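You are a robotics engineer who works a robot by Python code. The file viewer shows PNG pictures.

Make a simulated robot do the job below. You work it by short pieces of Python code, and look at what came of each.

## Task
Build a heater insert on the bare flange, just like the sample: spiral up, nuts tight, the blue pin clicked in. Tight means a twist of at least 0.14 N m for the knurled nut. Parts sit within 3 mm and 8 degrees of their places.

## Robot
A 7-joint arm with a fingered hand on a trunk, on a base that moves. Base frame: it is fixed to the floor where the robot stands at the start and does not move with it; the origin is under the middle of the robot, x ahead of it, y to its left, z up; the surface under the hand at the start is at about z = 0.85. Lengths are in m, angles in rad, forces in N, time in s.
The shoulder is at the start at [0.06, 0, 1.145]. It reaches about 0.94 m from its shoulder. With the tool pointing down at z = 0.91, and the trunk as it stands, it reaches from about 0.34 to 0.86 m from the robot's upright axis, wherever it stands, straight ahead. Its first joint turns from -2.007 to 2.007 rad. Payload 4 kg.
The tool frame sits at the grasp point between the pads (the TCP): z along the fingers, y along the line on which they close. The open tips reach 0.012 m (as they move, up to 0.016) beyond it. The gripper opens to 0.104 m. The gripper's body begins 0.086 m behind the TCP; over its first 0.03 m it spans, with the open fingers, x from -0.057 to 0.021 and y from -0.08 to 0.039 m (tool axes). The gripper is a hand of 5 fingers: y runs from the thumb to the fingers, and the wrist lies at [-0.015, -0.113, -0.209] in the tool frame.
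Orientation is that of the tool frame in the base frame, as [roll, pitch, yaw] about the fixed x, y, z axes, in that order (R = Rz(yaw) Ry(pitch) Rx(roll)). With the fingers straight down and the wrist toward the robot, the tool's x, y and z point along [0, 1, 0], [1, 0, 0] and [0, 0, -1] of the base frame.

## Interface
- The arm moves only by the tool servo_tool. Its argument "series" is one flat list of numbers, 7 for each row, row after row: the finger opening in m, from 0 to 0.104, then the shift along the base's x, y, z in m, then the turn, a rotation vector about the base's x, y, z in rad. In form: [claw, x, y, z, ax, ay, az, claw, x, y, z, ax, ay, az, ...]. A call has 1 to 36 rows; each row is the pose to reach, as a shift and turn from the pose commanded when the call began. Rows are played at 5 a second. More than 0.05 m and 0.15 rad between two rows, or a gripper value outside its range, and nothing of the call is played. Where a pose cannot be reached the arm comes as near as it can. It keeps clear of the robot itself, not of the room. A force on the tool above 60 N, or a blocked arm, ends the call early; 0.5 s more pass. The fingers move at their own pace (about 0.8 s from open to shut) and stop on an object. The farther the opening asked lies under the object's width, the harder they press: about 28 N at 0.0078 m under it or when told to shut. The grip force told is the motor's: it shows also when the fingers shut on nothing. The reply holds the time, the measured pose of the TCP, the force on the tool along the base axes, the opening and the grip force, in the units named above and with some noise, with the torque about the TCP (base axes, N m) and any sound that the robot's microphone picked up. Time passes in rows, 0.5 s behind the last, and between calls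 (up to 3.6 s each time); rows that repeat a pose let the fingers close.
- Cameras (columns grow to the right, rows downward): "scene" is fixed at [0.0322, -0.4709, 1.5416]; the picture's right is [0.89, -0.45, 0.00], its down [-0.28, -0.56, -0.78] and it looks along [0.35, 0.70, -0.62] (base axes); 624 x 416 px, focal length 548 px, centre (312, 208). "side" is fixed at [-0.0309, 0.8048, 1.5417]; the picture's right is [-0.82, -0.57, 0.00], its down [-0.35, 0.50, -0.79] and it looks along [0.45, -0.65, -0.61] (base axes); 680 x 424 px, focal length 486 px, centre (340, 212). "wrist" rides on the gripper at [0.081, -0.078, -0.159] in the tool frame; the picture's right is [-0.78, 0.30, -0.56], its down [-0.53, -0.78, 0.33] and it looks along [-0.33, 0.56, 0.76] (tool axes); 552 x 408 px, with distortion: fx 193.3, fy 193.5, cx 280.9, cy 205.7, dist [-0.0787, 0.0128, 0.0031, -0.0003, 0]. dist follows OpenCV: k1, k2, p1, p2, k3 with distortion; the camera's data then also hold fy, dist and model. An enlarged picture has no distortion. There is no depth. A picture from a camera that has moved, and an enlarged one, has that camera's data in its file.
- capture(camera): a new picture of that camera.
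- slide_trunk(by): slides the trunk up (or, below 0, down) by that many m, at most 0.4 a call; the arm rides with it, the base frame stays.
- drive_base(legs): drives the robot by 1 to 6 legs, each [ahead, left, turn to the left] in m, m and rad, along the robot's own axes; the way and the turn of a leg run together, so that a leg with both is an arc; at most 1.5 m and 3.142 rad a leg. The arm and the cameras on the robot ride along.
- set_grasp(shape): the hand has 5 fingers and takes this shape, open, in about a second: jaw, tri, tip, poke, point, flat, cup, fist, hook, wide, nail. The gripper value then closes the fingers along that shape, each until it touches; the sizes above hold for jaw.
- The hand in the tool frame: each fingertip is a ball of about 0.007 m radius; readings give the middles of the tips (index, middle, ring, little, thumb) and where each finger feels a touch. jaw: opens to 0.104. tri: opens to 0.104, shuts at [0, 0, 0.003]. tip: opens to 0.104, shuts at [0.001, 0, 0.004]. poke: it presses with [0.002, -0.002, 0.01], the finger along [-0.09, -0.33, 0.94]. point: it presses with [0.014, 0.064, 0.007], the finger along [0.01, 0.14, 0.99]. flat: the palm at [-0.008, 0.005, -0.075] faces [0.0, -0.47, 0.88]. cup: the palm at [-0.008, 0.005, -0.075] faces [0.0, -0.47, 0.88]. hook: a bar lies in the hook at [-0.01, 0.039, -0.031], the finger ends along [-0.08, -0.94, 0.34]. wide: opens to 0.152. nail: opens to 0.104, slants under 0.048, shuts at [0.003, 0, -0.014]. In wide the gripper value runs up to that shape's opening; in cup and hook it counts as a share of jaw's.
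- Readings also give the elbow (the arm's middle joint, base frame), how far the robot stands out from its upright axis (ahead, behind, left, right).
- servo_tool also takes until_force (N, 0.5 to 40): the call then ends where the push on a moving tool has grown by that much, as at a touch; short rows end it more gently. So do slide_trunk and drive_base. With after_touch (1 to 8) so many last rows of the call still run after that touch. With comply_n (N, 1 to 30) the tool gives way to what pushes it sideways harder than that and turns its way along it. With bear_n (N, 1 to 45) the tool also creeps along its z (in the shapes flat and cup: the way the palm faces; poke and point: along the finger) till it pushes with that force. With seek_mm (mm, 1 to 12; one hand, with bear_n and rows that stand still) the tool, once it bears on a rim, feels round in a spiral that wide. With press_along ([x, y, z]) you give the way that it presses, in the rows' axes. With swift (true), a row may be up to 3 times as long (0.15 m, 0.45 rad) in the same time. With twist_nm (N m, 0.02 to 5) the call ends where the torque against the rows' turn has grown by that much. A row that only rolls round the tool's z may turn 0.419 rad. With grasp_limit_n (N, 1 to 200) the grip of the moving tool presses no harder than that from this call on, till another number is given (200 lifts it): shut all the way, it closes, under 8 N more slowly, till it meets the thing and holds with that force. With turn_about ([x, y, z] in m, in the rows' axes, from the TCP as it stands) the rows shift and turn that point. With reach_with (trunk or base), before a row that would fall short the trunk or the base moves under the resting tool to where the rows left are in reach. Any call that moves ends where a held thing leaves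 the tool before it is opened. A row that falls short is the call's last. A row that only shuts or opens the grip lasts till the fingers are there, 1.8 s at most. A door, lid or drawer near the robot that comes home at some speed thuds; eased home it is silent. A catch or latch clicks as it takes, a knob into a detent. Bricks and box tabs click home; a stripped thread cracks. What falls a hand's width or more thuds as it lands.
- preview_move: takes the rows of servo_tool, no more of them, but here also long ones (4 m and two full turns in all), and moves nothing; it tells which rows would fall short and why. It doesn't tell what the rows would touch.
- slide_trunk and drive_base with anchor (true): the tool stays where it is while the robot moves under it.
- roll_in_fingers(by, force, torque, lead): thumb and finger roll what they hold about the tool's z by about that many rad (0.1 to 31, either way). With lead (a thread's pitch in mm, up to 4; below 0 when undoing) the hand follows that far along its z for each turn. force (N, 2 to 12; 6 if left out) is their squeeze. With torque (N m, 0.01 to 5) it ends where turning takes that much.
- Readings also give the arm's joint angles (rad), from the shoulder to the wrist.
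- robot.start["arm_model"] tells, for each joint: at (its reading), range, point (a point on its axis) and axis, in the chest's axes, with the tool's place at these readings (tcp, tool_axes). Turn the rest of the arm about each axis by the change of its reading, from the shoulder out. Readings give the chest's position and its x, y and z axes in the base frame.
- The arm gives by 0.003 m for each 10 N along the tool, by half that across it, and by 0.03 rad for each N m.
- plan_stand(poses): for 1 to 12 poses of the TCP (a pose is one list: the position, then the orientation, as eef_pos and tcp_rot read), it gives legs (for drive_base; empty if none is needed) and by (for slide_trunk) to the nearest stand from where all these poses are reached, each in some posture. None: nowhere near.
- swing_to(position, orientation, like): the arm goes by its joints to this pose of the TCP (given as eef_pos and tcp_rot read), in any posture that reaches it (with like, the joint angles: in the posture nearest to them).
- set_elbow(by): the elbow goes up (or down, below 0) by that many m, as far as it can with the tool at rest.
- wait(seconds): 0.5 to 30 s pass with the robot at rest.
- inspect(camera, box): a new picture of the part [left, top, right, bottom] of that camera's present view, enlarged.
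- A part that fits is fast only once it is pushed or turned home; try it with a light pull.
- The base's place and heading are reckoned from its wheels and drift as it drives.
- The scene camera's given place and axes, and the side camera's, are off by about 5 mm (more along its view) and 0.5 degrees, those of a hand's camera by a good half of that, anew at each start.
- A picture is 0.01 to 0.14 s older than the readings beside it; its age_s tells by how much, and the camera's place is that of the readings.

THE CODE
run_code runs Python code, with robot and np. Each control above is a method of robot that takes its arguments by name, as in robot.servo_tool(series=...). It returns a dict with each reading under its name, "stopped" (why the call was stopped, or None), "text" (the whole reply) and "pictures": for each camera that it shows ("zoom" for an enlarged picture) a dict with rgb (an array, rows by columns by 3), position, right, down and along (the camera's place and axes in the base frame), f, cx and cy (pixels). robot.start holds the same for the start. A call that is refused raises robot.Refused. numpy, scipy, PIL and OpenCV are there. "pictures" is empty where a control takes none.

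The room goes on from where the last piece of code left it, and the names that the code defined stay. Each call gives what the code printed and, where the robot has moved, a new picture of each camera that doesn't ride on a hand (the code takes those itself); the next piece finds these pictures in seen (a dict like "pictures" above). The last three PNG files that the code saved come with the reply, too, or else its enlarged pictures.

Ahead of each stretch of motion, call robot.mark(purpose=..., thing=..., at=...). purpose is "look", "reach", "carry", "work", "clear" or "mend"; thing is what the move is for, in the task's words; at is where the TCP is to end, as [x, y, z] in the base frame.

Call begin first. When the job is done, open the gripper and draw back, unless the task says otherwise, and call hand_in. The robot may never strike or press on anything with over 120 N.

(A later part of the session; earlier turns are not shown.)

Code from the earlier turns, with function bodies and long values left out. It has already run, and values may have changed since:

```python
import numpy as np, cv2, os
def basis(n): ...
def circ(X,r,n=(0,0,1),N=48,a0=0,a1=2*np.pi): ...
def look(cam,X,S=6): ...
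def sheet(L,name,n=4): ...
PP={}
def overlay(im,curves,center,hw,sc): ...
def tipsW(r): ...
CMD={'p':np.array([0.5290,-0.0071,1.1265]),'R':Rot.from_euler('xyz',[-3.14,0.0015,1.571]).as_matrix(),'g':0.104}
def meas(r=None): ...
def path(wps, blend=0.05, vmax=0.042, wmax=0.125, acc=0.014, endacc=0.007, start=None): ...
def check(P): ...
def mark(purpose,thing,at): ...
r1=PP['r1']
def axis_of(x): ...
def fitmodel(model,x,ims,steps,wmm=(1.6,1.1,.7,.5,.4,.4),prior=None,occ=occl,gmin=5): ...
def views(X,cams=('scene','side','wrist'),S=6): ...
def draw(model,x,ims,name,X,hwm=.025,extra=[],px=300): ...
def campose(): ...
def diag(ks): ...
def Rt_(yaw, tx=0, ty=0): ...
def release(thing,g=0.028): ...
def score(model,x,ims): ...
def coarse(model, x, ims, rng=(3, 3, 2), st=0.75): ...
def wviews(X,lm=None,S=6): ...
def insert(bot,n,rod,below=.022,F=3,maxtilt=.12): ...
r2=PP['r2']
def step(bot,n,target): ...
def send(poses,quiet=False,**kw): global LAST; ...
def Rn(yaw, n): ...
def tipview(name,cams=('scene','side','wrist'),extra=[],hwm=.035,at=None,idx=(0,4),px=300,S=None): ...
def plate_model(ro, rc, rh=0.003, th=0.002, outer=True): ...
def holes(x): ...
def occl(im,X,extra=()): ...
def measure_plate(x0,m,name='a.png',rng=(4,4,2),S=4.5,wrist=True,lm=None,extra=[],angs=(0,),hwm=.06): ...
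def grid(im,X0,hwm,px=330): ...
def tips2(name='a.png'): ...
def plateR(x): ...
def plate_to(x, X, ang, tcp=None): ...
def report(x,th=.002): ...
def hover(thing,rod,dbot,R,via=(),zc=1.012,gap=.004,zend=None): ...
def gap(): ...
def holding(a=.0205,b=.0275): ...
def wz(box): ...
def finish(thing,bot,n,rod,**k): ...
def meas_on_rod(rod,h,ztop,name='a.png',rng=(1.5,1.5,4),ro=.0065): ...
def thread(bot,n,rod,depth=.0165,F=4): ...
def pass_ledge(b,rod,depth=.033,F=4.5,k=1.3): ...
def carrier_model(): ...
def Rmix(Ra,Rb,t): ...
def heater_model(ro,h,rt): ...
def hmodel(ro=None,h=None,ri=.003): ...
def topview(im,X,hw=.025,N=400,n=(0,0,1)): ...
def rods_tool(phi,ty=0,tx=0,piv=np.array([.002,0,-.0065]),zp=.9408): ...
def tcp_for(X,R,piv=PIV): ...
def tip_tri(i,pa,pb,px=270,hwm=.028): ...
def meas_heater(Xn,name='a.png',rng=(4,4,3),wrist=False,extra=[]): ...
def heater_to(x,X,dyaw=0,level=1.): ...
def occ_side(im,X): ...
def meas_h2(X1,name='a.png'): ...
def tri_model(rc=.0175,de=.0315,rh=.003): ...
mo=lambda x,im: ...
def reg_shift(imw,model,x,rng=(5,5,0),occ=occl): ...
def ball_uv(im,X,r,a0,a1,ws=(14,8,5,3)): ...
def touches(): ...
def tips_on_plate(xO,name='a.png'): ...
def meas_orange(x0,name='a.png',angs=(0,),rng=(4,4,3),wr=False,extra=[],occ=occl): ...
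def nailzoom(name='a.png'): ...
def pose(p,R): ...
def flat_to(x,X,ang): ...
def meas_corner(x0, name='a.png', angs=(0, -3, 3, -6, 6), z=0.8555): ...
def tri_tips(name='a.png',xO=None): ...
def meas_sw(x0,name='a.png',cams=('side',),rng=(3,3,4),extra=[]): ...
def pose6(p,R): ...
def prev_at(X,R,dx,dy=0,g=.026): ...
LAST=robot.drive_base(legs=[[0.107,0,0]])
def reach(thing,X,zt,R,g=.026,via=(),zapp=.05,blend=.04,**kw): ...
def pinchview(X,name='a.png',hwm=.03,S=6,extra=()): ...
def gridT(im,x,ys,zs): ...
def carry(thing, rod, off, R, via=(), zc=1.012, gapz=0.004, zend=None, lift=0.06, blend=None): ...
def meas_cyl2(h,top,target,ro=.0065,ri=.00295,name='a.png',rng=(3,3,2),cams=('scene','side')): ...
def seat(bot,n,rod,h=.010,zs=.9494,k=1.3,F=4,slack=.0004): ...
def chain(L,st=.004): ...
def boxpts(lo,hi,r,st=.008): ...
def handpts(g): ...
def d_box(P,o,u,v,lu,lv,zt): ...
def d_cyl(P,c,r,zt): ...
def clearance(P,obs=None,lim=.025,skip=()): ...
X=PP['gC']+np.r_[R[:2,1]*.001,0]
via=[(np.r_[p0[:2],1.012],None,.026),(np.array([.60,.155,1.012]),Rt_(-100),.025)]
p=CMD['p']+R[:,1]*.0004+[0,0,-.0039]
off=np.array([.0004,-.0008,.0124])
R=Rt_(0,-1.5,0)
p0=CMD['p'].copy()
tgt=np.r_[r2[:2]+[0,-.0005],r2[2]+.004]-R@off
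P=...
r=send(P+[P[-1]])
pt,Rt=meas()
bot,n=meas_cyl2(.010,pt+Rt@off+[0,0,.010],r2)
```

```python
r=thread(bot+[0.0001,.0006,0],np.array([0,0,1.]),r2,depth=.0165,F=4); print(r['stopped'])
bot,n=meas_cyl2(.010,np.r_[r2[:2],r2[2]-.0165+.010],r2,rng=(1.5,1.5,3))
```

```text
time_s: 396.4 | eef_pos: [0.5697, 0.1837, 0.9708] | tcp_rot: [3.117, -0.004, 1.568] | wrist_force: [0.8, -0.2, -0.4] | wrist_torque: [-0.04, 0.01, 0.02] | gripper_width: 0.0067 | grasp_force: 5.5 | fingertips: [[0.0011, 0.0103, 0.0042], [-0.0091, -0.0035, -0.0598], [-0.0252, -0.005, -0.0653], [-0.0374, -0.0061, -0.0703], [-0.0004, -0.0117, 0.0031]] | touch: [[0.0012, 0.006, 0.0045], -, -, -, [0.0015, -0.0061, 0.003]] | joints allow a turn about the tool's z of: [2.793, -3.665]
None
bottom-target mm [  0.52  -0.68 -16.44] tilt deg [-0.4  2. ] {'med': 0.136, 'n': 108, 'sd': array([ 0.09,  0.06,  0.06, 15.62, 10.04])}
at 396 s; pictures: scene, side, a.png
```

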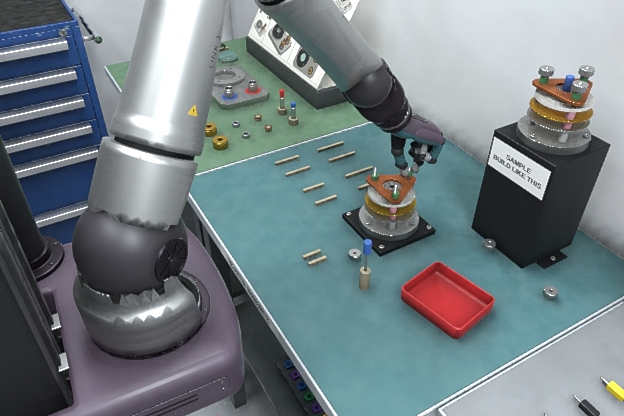

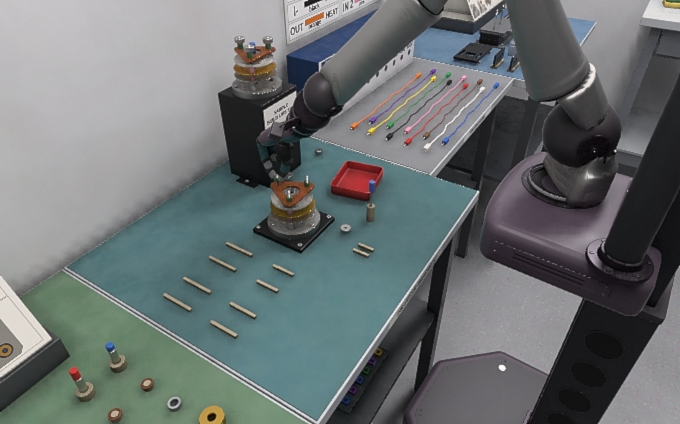

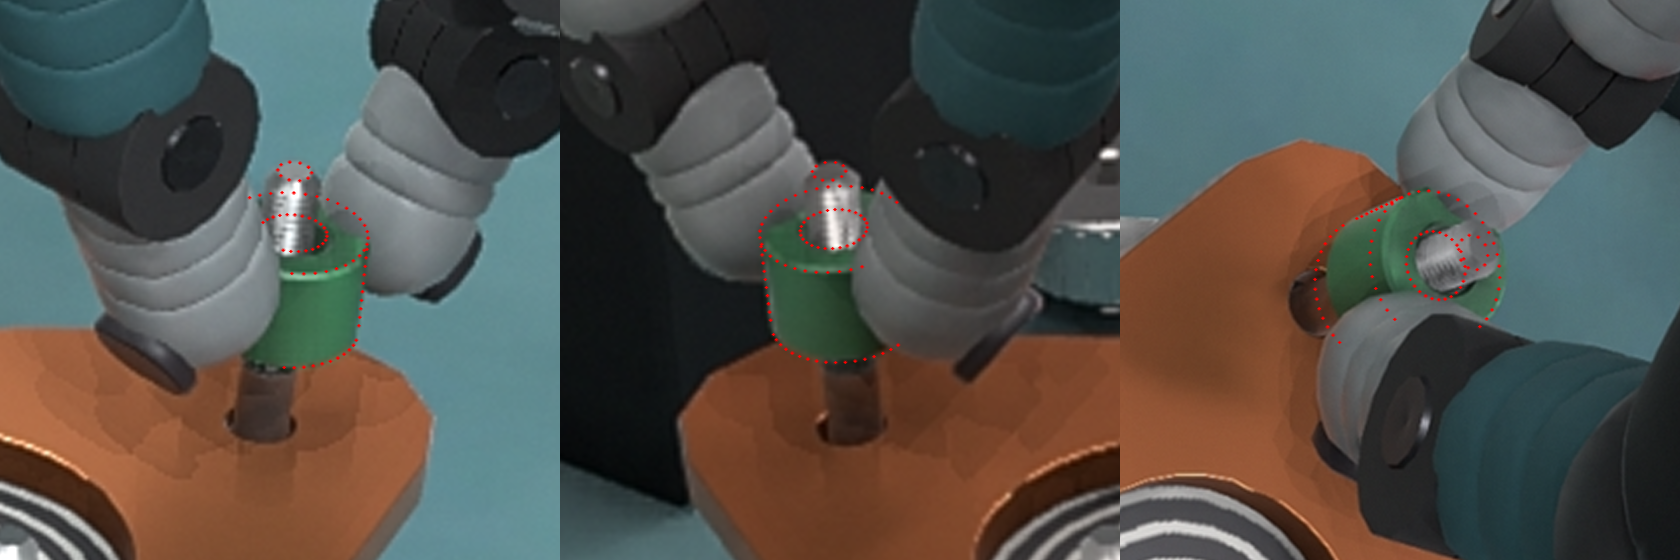

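```python
r=seat(bot,n,r2,k=1.5,slack=.001); print(r['stopped'])
bot,n=meas_cyl2(.010,np.r_[r2[:2],.9604],np.r_[r2[:2],.9494],rng=(1.5,1.5,7))
```

```text
time_s: 398.0 | eef_pos: [0.5671, 0.1854, 0.9633] | tcp_rot: [3.117, -0.004, 1.568] | wrist_force: [1.0, 0.5, -0.4] | wrist_torque: [0.01, -0.02, 0.0] | gripper_width: 0.0067 | grasp_force: 6.4 | fingertips: [[0.0011, 0.0103, 0.0042], [-0.0091, -0.0035, -0.0598], [-0.0252, -0.005, -0.0653], [-0.0374, -0.0061, -0.0703], [0.0001, -0.0114, 0.0032]] | touch: [[0.0001, 0.0061, 0.0047], -, -, -, [0.0012, -0.0063, 0.0029]] | joints allow a turn about the tool's z of: [2.793, -3.665]
None
bottom-target mm [-0.59 -0.13  1.19] tilt deg [-0.2  1.1] {'med': 0.139, 'n': 116, 'sd': array([ 0.08,  0.05,  0.06, 15.48, 10.41])}
at 398 s; pictures: scene, side, a.png
```

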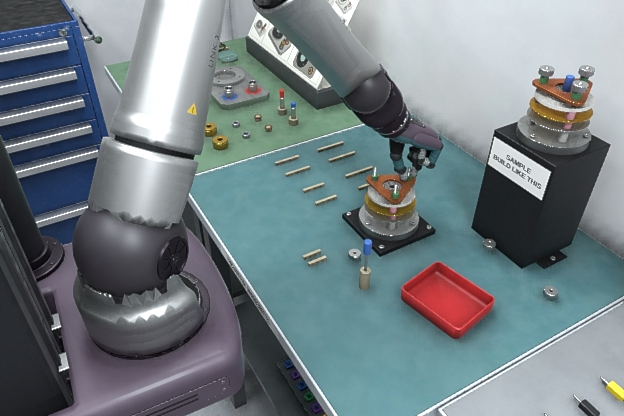

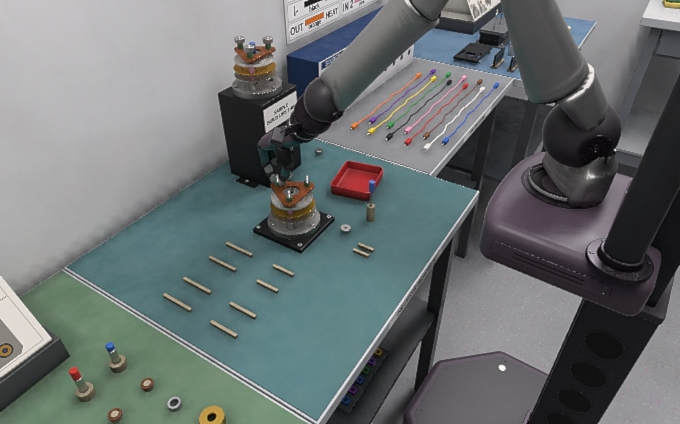

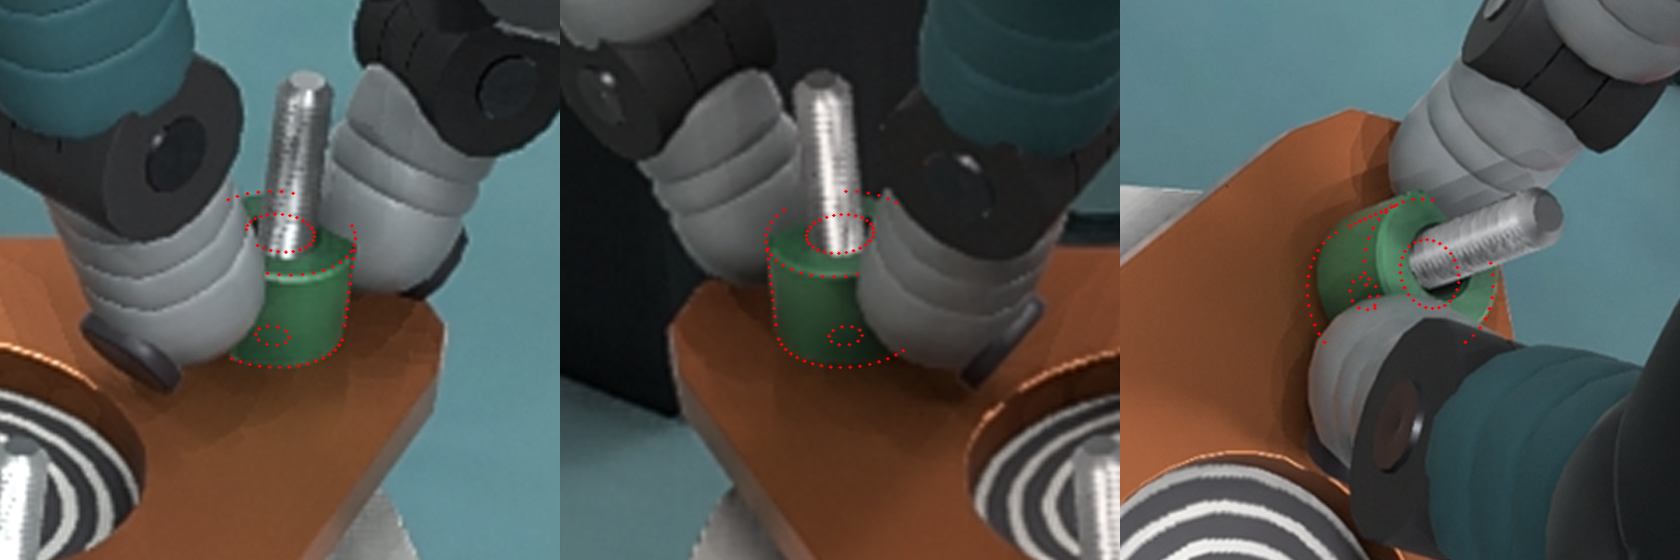

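```python
release('green spacer',.034)
L=[]
for k in('nA','nB','nC','sn3'):
    X=PP[k]-[0,0,.006]
    for cn in('scene','side'):
        im=look(cn,X); hw=im.c['f']*.022/np.linalg.norm(im.c['p']-X)
        L.append(overlay(im,[circ(PP[k],.0115,N=24),circ(PP[k]-[0,0,.009],.0115,N=24)],X,hw,230/hw))
sheet(L,'a.png',4)
```

```text
time_s: 399.6 | eef_pos: [0.5668, 0.1854, 0.9633] | tcp_rot: [3.117, -0.004, 1.568] | wrist_force: [-0.4, -0.1, -0.1] | mean force: [0.28, 0.01, 0.08] | wrist_torque: [0.02, 0.0, -0.02] | gripper_width: 0.0353 | grasp_force: 0.1 | fingertips: [[0.0005, 0.0244, 0.0044], [-0.0091, -0.0046, -0.0468], [-0.0255, -0.0066, -0.0569], [-0.0364, -0.0096, -0.0617], [0.0003, -0.0254, 0.0039]] | joints allow a turn about the tool's z of: [2.793, -3.665]
at 400 s; pictures: scene, side, a.png
```

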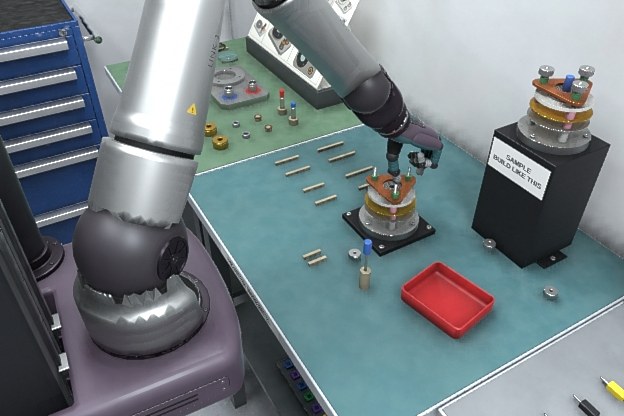

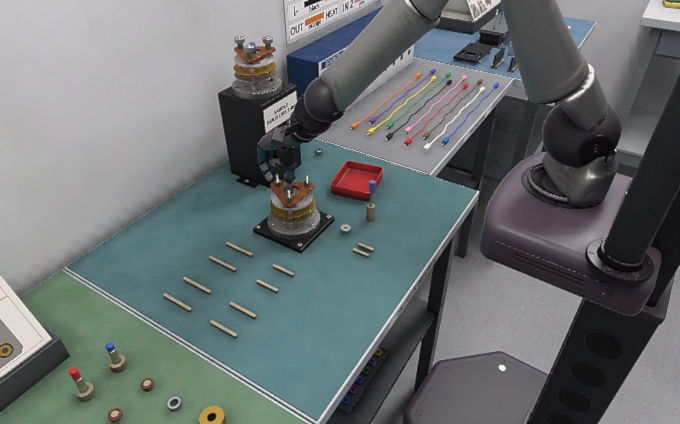

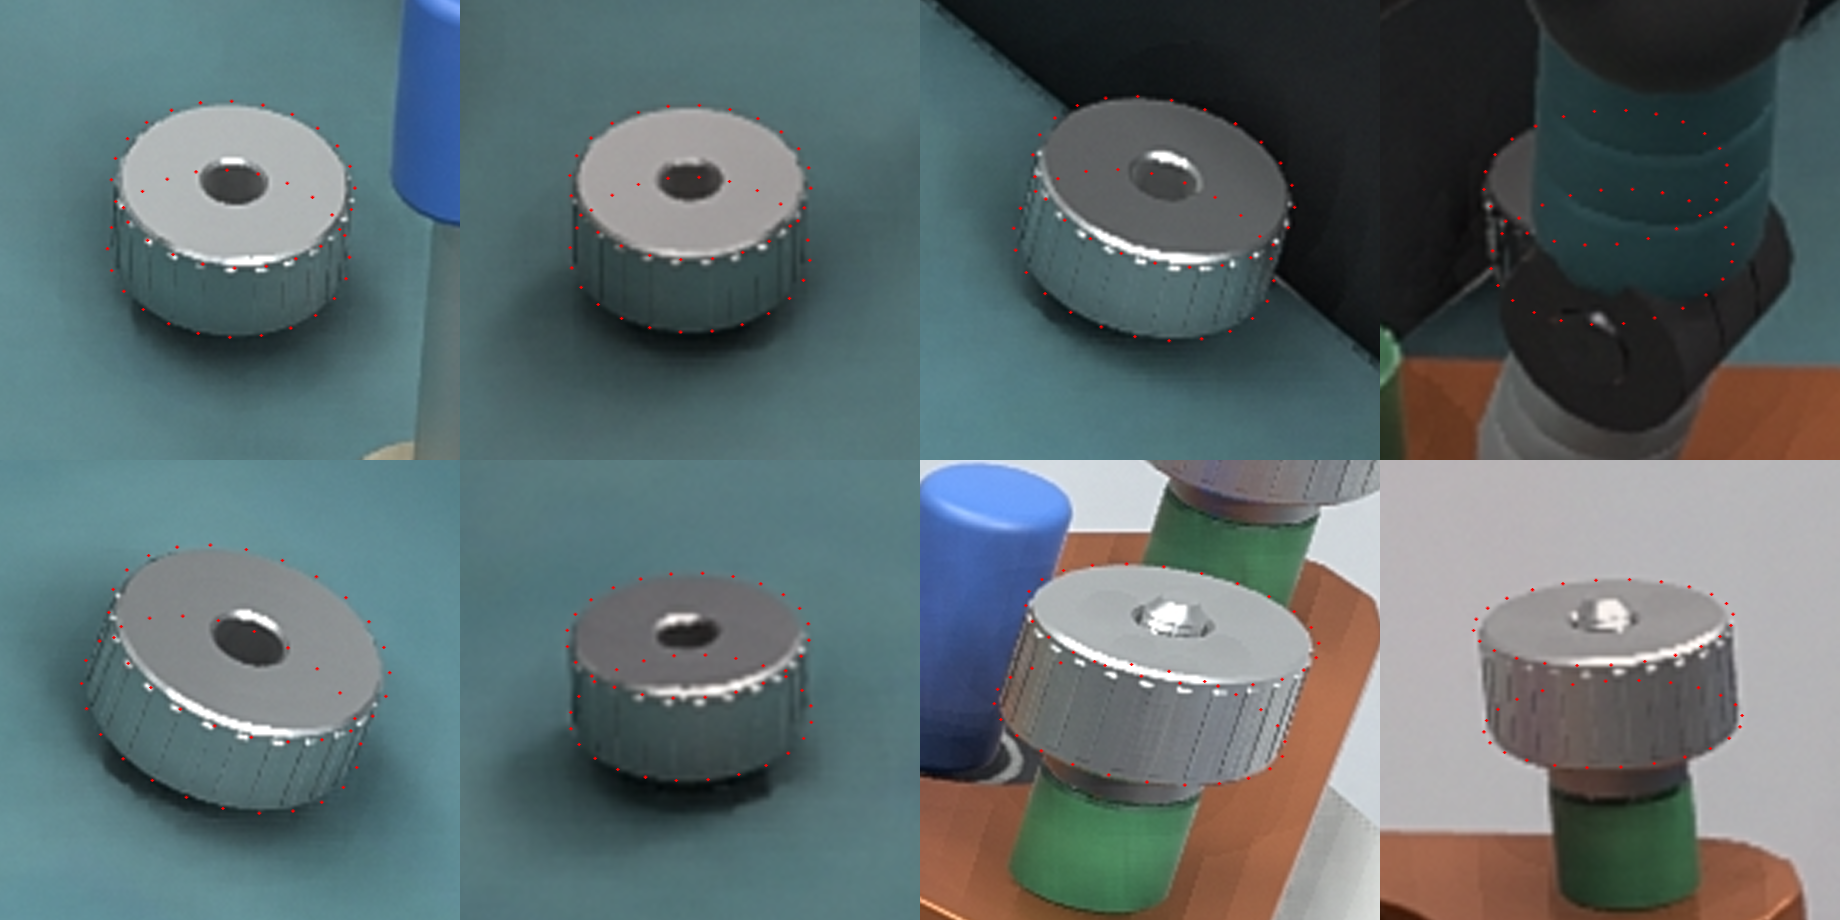

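```python
p0=CMD['p'].copy(); R=Rt_(-80,-1.5,0); X=PP['nA']+np.r_[R[:2,1]*.001-R[:2,0]*.0006,0]
wps=[(np.r_[p0[:2],1.014],None,.034),(np.r_[X[:2]+[.01,.008],1.0],Rt_(-72,-1.5),.034),(np.r_[X[:2],.95],R,.034),(np.r_[X[:2],.8655],R,.034)]
P=path(wps,blend=[.018,.035,.02]); print(len(P),clearance(P),check(P))
cl=clearance(P[3:]); 
if min(v[0] for v in cl.values())>8:
    mark('reach','knurled nut',np.r_[X[:2],.8637]); r=send(P)
    pinchview(PP['nA'],extra=[circ(PP['nA'],.0112,N=24)],hwm=.035); print(tipsW(LAST)[[0,4]],touches())
```

```text
19 {('index', 'stack'): (np.float64(13.3), 0), ('index', 'rods'): (np.float64(12.7), 0), ('thumb', 'stack'): (np.float64(8.9), 0), ('thumb', 'rods'): (np.float64(13.9), 0), ('curled', 'rods'): (np.float64(19.9), 0), ('curled', 'pin'): (np.float64(12.8), 18), ('palm', 'pin'): (np.float64(19.0), 18)} every row is in reach
time_s: 403.9 | eef_pos: [0.4292, 0.1362, 0.8648] | tcp_rot: [3.117, -0.002, 0.172] | wrist_force: [-0.2, 0.7, -0.3] | wrist_torque: [0.01, 0.02, 0.0] | gripper_width: 0.0344 | grasp_force: 0.1 | fingertips: [[0.0005, 0.0244, 0.0044], [-0.0091, -0.0046, -0.0468], [-0.0252, -0.008, -0.0558], [-0.0355, -0.0078, -0.0616], [0.0003, -0.0254, 0.0039]] | joints allow a turn about the tool's z of: [2.094, -0.873]
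[[0.4339 0.1121 0.861 ]
 [0.4252 0.1612 0.8603]] None
at 404 s; pictures: scene, side, a.png
```

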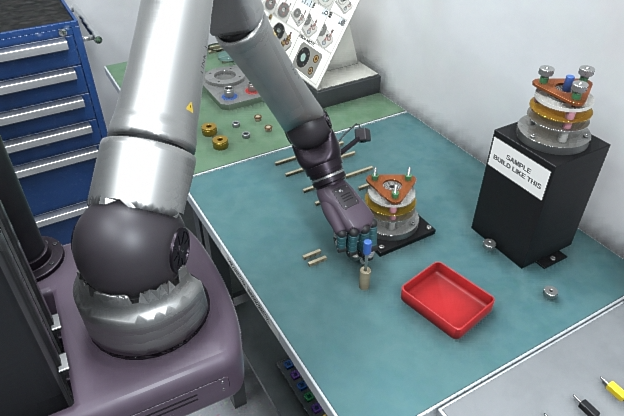

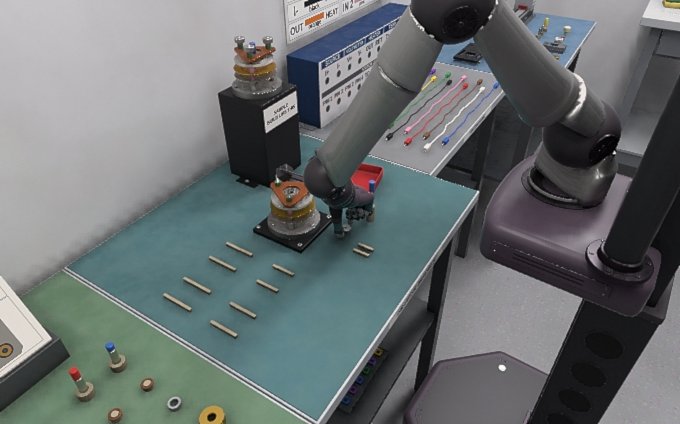

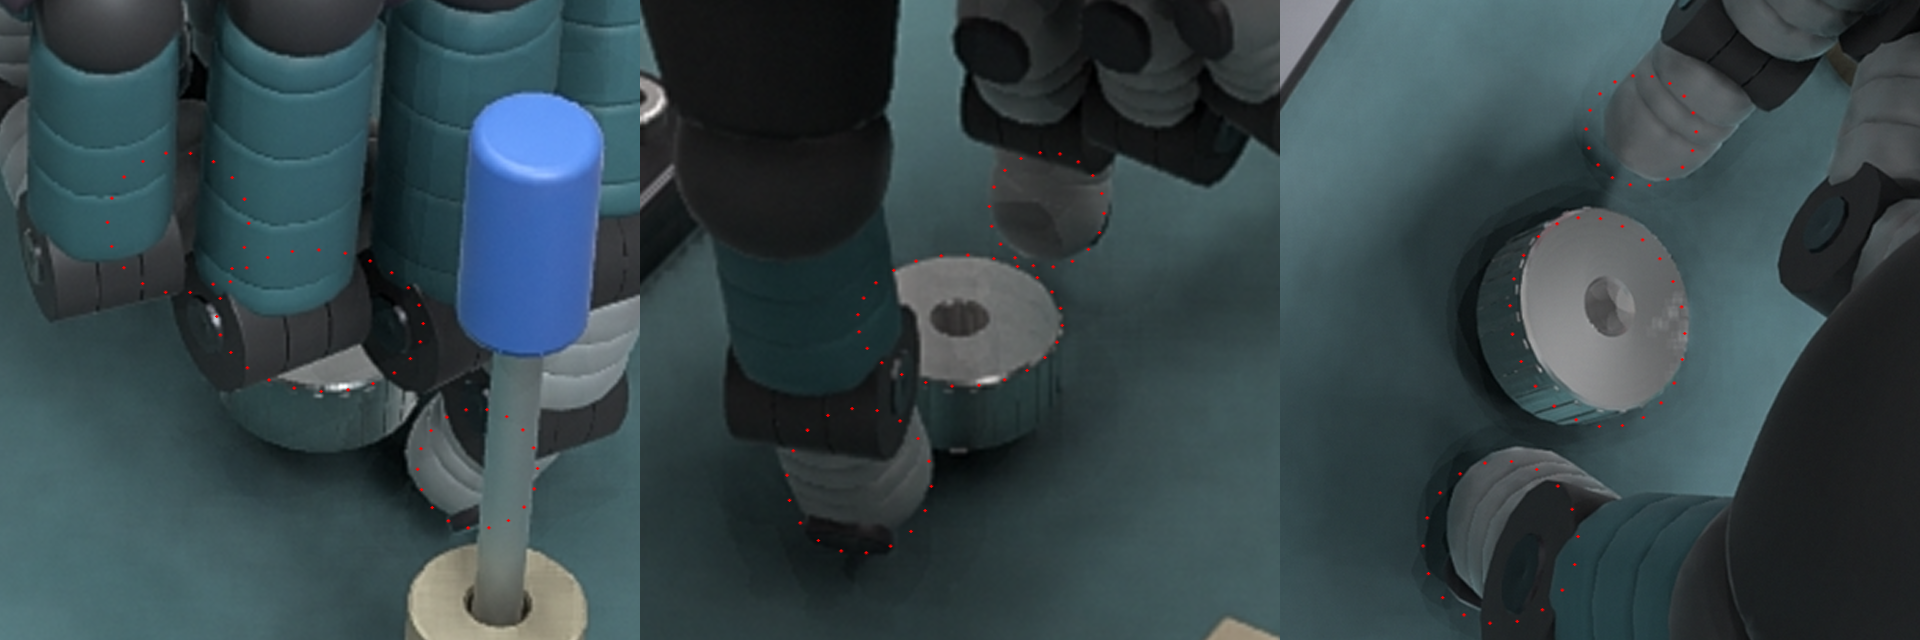

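```python
R=CMD['R']; p=CMD['p']+[0,0,-.0014]
r=send([(p,R,.030),(p,R,0),(p,R,0)],grasp_limit_n=7)
print(gap(),touches(),tipsW(LAST)[[0,4]])
pinchview(PP['nA'],extra=[circ(PP['nA'],.0112,N=24)],hwm=.035)
def nut_model(x,im,ro=.0111,ri=.0031,h=.009):
    X=x[:3]; n=axis_of(x); a,b,_=basis(n); v=im.c['p']-X; v-=n*(v@n); v/=np.linalg.norm(v); s_=np.cross(n,v)
    Pn=[];Tn=[]
    t=np.linspace(0,2*np.pi,28,endpoint=False); Pn.append(X+ri*(np.outer(np.cos(t),a)+np.outer(np.sin(t),b))); Tn.append(-np.outer(np.sin(t),a)+np.outer(np.cos(t),b))
    t=np.linspace(np.pi-1.35,np.pi+1.35,30); Pn.append(X-.0002*n+(ro-.0003)*(np.outer(np.cos(t),v)+np.outer(np.sin(t),s_))); Tn.append(-np.outer(np.sin(t),v)+np.outer(np.cos(t),s_))
    hs=np.linspace(.0012,h-.001,10)
    for sg in(1,-1): Pn.append(X+sg*ro*s_-np.outer(hs,n)); Tn.append(np.tile(n,(len(hs),1)))
    t=np.linspace(-1.4,1.4,32); Pn.append(X-(h-.0003)*n+ro*(np.outer(np.cos(t),v)+np.outer(np.sin(t),s_))); Tn.append(-np.outer(np.sin(t),v)+np.outer(np.cos(t),s_))
    return np.vstack(Pn),np.vstack(Tn)
def meas_nut(top,target,name='a.png',rng=(3,3,2.5),cams=('scene','side'),tilts=((0,0),(.07,0),(-.07,0),(0,.07),(0,-.07)),hwm=.028):
    ims=views(top-[0,0,.006],cams=cams); x0=coarse(nut_model,np.r_[top,0,0],ims,rng,.5); best=None
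    for tl in tilts:
        x,info=fitmodel(nut_model,np.r_[x0[:3],tl],ims,[1e-3]*3+[.05]*2,wmm=(1.1,.7,.5,.4,.4)); sc=score(nut_model,x,ims)
        if best is None or sc>best[0]: best=(sc,x,info)
    _,x,info=best; n=axis_of(x); bot=x[:3]-n*.014
    print('top',np.round(x[:3],4),'bottom-target mm',np.round((bot-target)*1000,2),'tilt deg',np.round(np.degrees(x[3:]),1),info['med'],info['n'])
    iw=look('wrist',top)
    draw(nut_model,x,ims+([iw] if iw else []),name,x[:3]-[0,0,.006],hwm=hwm,extra=[circ(target,.00146,N=10)],px=300)
    return bot,n
meas_nut(PP['nC'],np.r_[PP['nC'][:2],.8503],'b.png')
```

```text
time_s: 405.8 | eef_pos: [0.4286, 0.1363, 0.8637] | tcp_rot: [3.117, 0.0, 0.172] | wrist_force: [-0.2, -0.6, 0.2] | mean force: [0.11, -0.07, 0.09] | wrist_torque: [0.02, 0.04, -0.01] | gripper_width: 0.0183 | grasp_force: 7.2 | fingertips: [[0.0004, 0.0133, 0.0022], [-0.009, -0.0032, -0.0546], [-0.0254, -0.0068, -0.0621], [-0.0359, -0.0073, -0.0675], [-0.0002, -0.0163, 0.0029]] | touch: [[0.0002, 0.0099, 0.0032], -, -, -, [0.0003, -0.011, 0.0034]] | joints allow a turn about the tool's z of: [2.094, -0.873]
0.029614354627443766 [[-0.2, -3.4, 1.0], None, None, None, [0.5, 5.3, 0.5]] [[0.4313 0.1232 0.8618]
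 [0.4256 0.1523 0.8604]]
top [ 0.6729 -0.0916  0.8645] bottom-target mm [0.63 0.11 0.19] tilt deg [-3.7 -0.5] 0.13 128
at 406 s; pictures: scene, side, a.png, b.png
```

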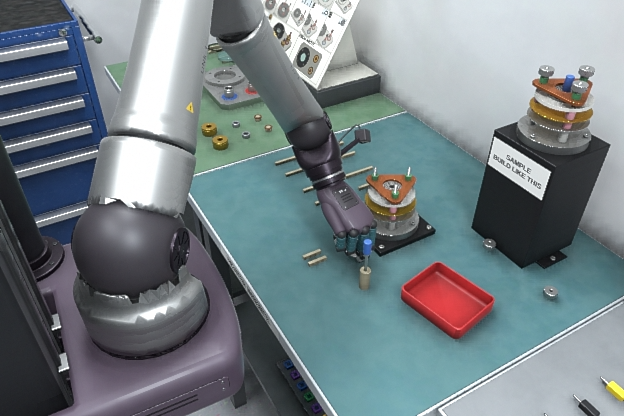

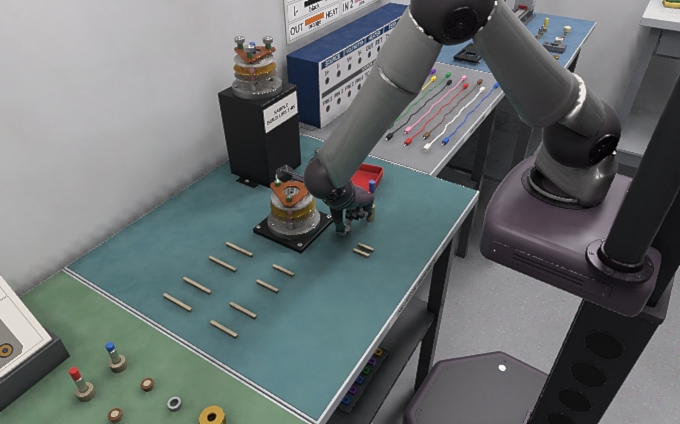

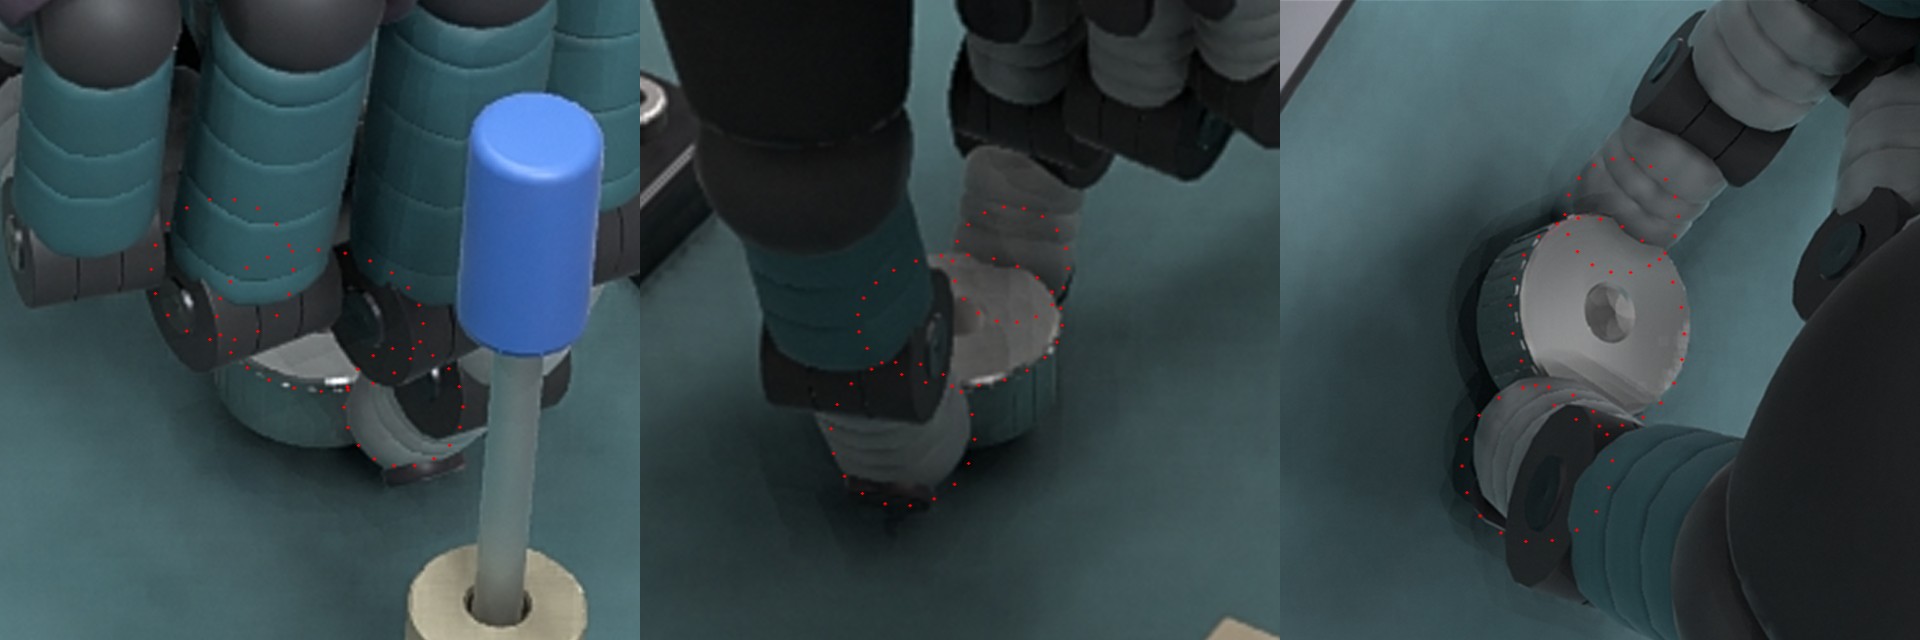

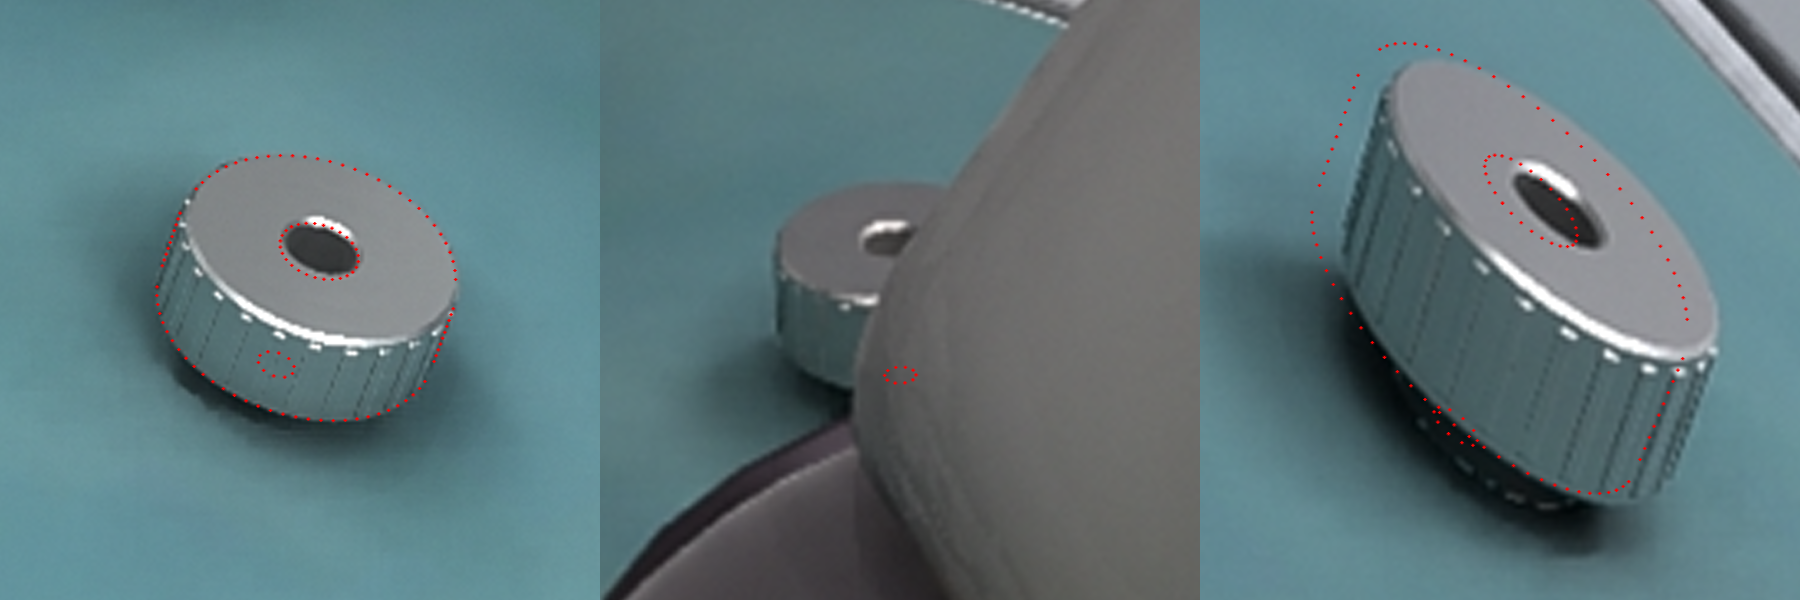

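```python
LM=['nC','nB']
pt,Rt=meas(); off=Rt.T@(np.r_[PP['nA'][:2],.8503]-pt); print(off)
off=np.array([.0003,-.0012,.0134]); R=Rt_(0,-1.5,0); p0=CMD['p'].copy()
tgt=np.r_[r1[:2]+[0,-.0008],r1[2]+.004]-R@off
P=path([(np.r_[p0[:2],1.012],None,0),(np.r_[tgt[:2],1.012],R,0),(tgt,R,0)],blend=[.05,.012])
print(len(P),clearance(P),check(P))
mark('carry','knurled nut',np.r_[r1[:2],.988]); r=send(P+[P[-1]]); print(r['stopped'])
pt,Rt=meas(); print(gap(),touches())
bot,n=meas_nut(pt+Rt@off+[0,0,.014],r1)
```

```text
[ 0.0002 -0.0008  0.0134]
19 {('curled', 'pin'): (np.float64(15.6), 0), ('palm', 'pin'): (np.float64(19.9), 0), ('index', 'rods'): (np.float64(8.8), 18), ('thumb', 'rods'): (np.float64(7.3), 18)} every row is in reach
time_s: 410.0 | eef_pos: [0.5137, 0.2152, 0.9936] | tcp_rot: [3.117, -0.004, 1.567] | wrist_force: [-0.2, -0.2, -0.7] | wrist_torque: [0.0, -0.01, 0.0] | gripper_width: 0.0182 | grasp_force: 7.1 | fingertips: [[-0.0001, 0.0144, 0.0032], [-0.0087, -0.0028, -0.058], [-0.0248, -0.0056, -0.0648], [-0.0365, -0.0062, -0.0709], [-0.0002, -0.0163, 0.0029]] | touch: [[0.0001, 0.0097, 0.0039], -, -, -, [0.001, -0.0109, 0.0034]] | joints allow a turn about the tool's z of: [2.967, -4.014]
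None
0.030701628621296297 [[0.2, -4.7, 0.7], None, None, None, [1.2, 5.4, 0.5]]
top [0.5133 0.2159 0.9948] bottom-target mm [1.64 0.37 4.31] tilt deg [-5.9 -0.2] 0.188 119
at 410 s; pictures: scene, side, a.png
```

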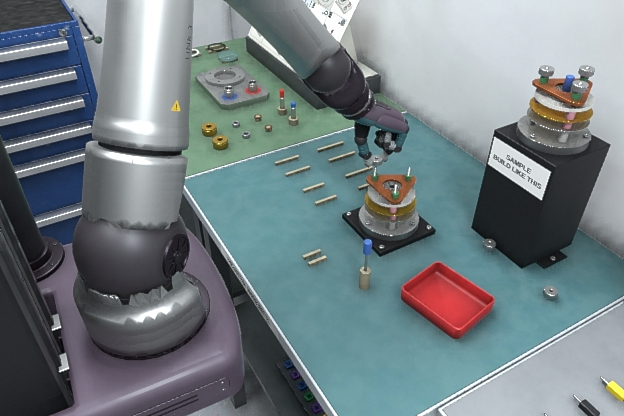

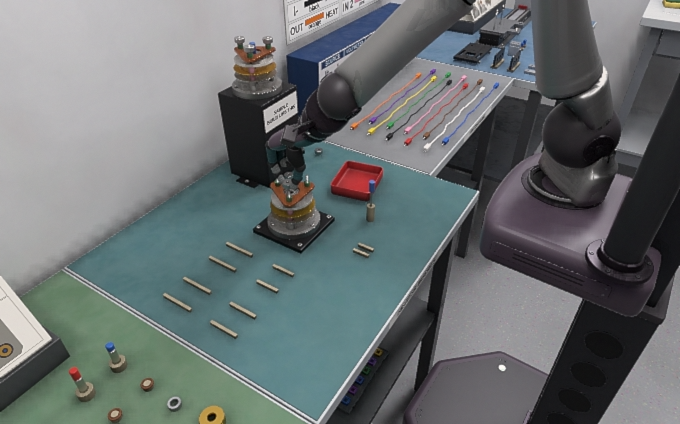

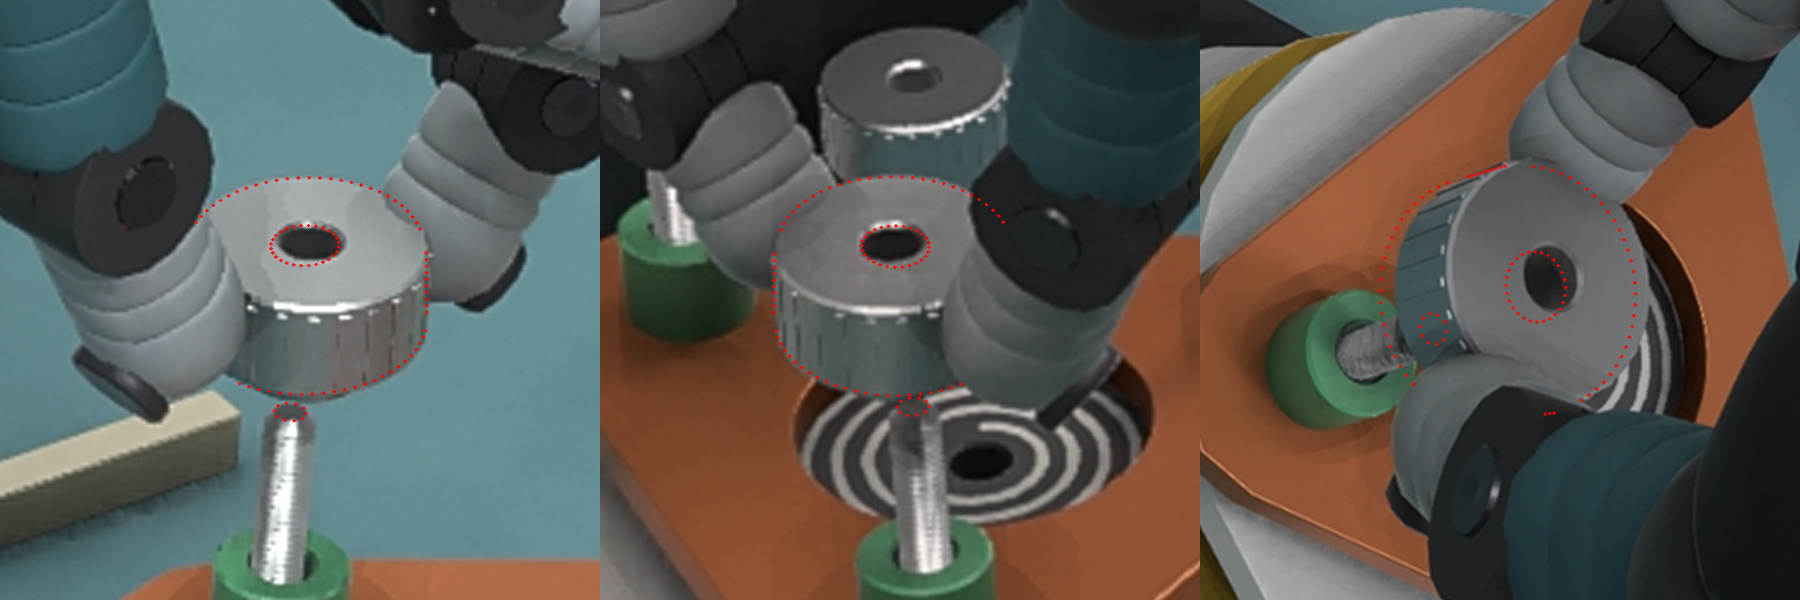

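```python
NP=dict(ro=.0111,ri=.0031,zi=0.,rt=.0108,zt=.0002,rb=.0111,zb=.0087)
def nut_gen(x,im,q):
    X=x[:3]; n=axis_of(x); a,b,_=basis(n); v=im.c['p']-X; v-=n*(v@n); v/=np.linalg.norm(v); s_=np.cross(n,v)
    Pn=[];Tn=[]
    def arc(r,z,t): Pn.append(X-z*n+r*(np.outer(np.cos(t),v)+np.outer(np.sin(t),s_))); Tn.append(-np.outer(np.sin(t),v)+np.outer(np.cos(t),s_))
    arc(q['ri'],q['zi'],np.linspace(-1.9,1.9,18))
    arc(q['rt'],q['zt'],np.linspace(np.pi-1.35,np.pi+1.35,30))
    hs=np.linspace(.0012,.008,12)
    for sg in(1,-1): Pn.append(X+sg*q['ro']*s_-np.outer(hs,n)); Tn.append(np.tile(n,(len(hs),1)))
    arc(q['rb'],q['zb'],np.linspace(-1.4,1.4,32))
    return np.vstack(Pn),np.vstack(Tn)
for k in('nC','nB'):
    ims=views(PP[k]-[0,0,.006],cams=('scene','side'))
    def mcal(y,im):
        q=dict(NP); q.update(ro=y[2],ri=y[3],rt=y[4],zt=y[5],rb=y[6],zb=y[7]); return nut_gen(np.r_[y[:2],.8644,0,0],im,q)
    y,info=fitmodel(mcal,np.r_[PP[k][:2],.0111,.0031,.0108,.0002,.0111,.0087],ims,[1e-3]*8,wmm=(.7,.5,.4,.4,.3)); print(k,np.round(y*1000,2),info)
    draw(mcal,y,ims,'a.png' if k=='nC' else 'b.png',PP[k]-[0,0,.006],hwm=.018,px=350)
    if k=='nC': yC=y
```

```text
nC [673.32 -91.49  11.02   2.83  10.63  -0.33  10.67   9.49] {'med': 0.087, 'n': 175, 'sd': array([0.05, 0.04, 0.06, 0.06, 0.14, 0.14, 0.14, 0.14])}
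nB [663.1   47.05  11.12   2.74  10.63  -0.32  10.62   9.74] {'med': 0.077, 'n': 166, 'sd': array([0.05, 0.04, 0.05, 0.08, 0.13, 0.14, 0.14, 0.17])}
at 410 s; pictures: a.png, b.png
```

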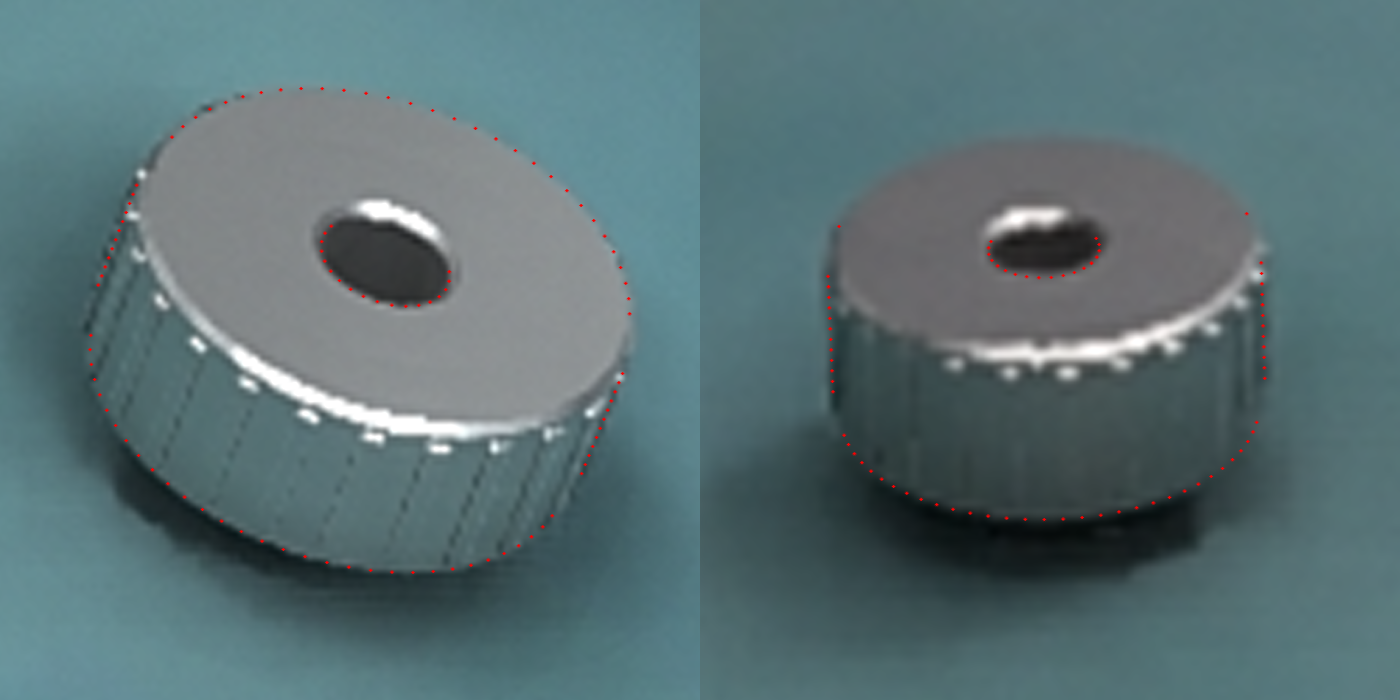

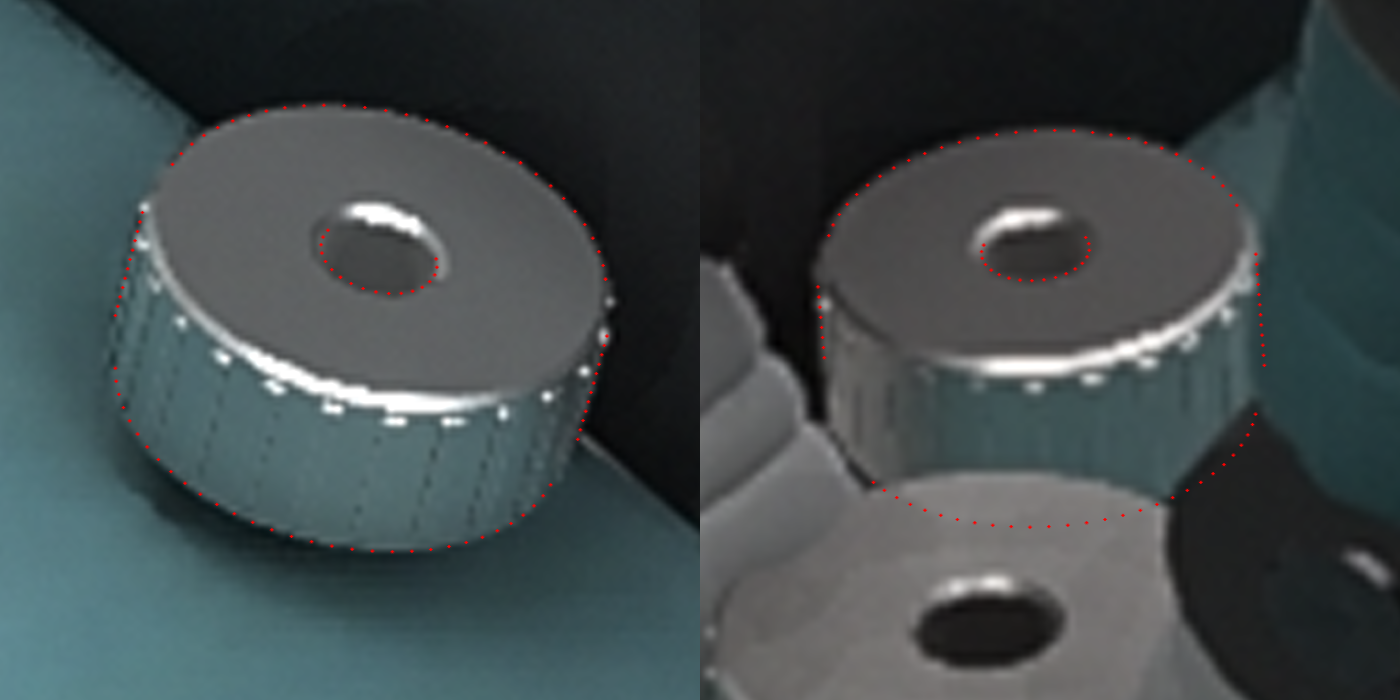

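```python
NP.update(ro=.01105,ri=.0028,rt=.01063,zt=-.0003,rb=.01065,zb=.0096)
nut_model=lambda x,im: nut_gen(x,im,NP)
meas_nut(PP['nC'],np.r_[PP['nC'][:2],.8503],'b.png')
bot,n=meas_nut(pt+Rt@off+[0,0,.014],r1)
```

```text
top [ 0.6733 -0.0915  0.8645] bottom-target mm [0.02 0.15 0.17] tilt deg [ 0.3 -0.5] 0.079 185
top [0.5138 0.2159 0.9948] bottom-target mm [1.07 0.28 4.26] tilt deg [-1.6  0.2] 0.104 126
at 410 s; pictures: b.png, a.png
```

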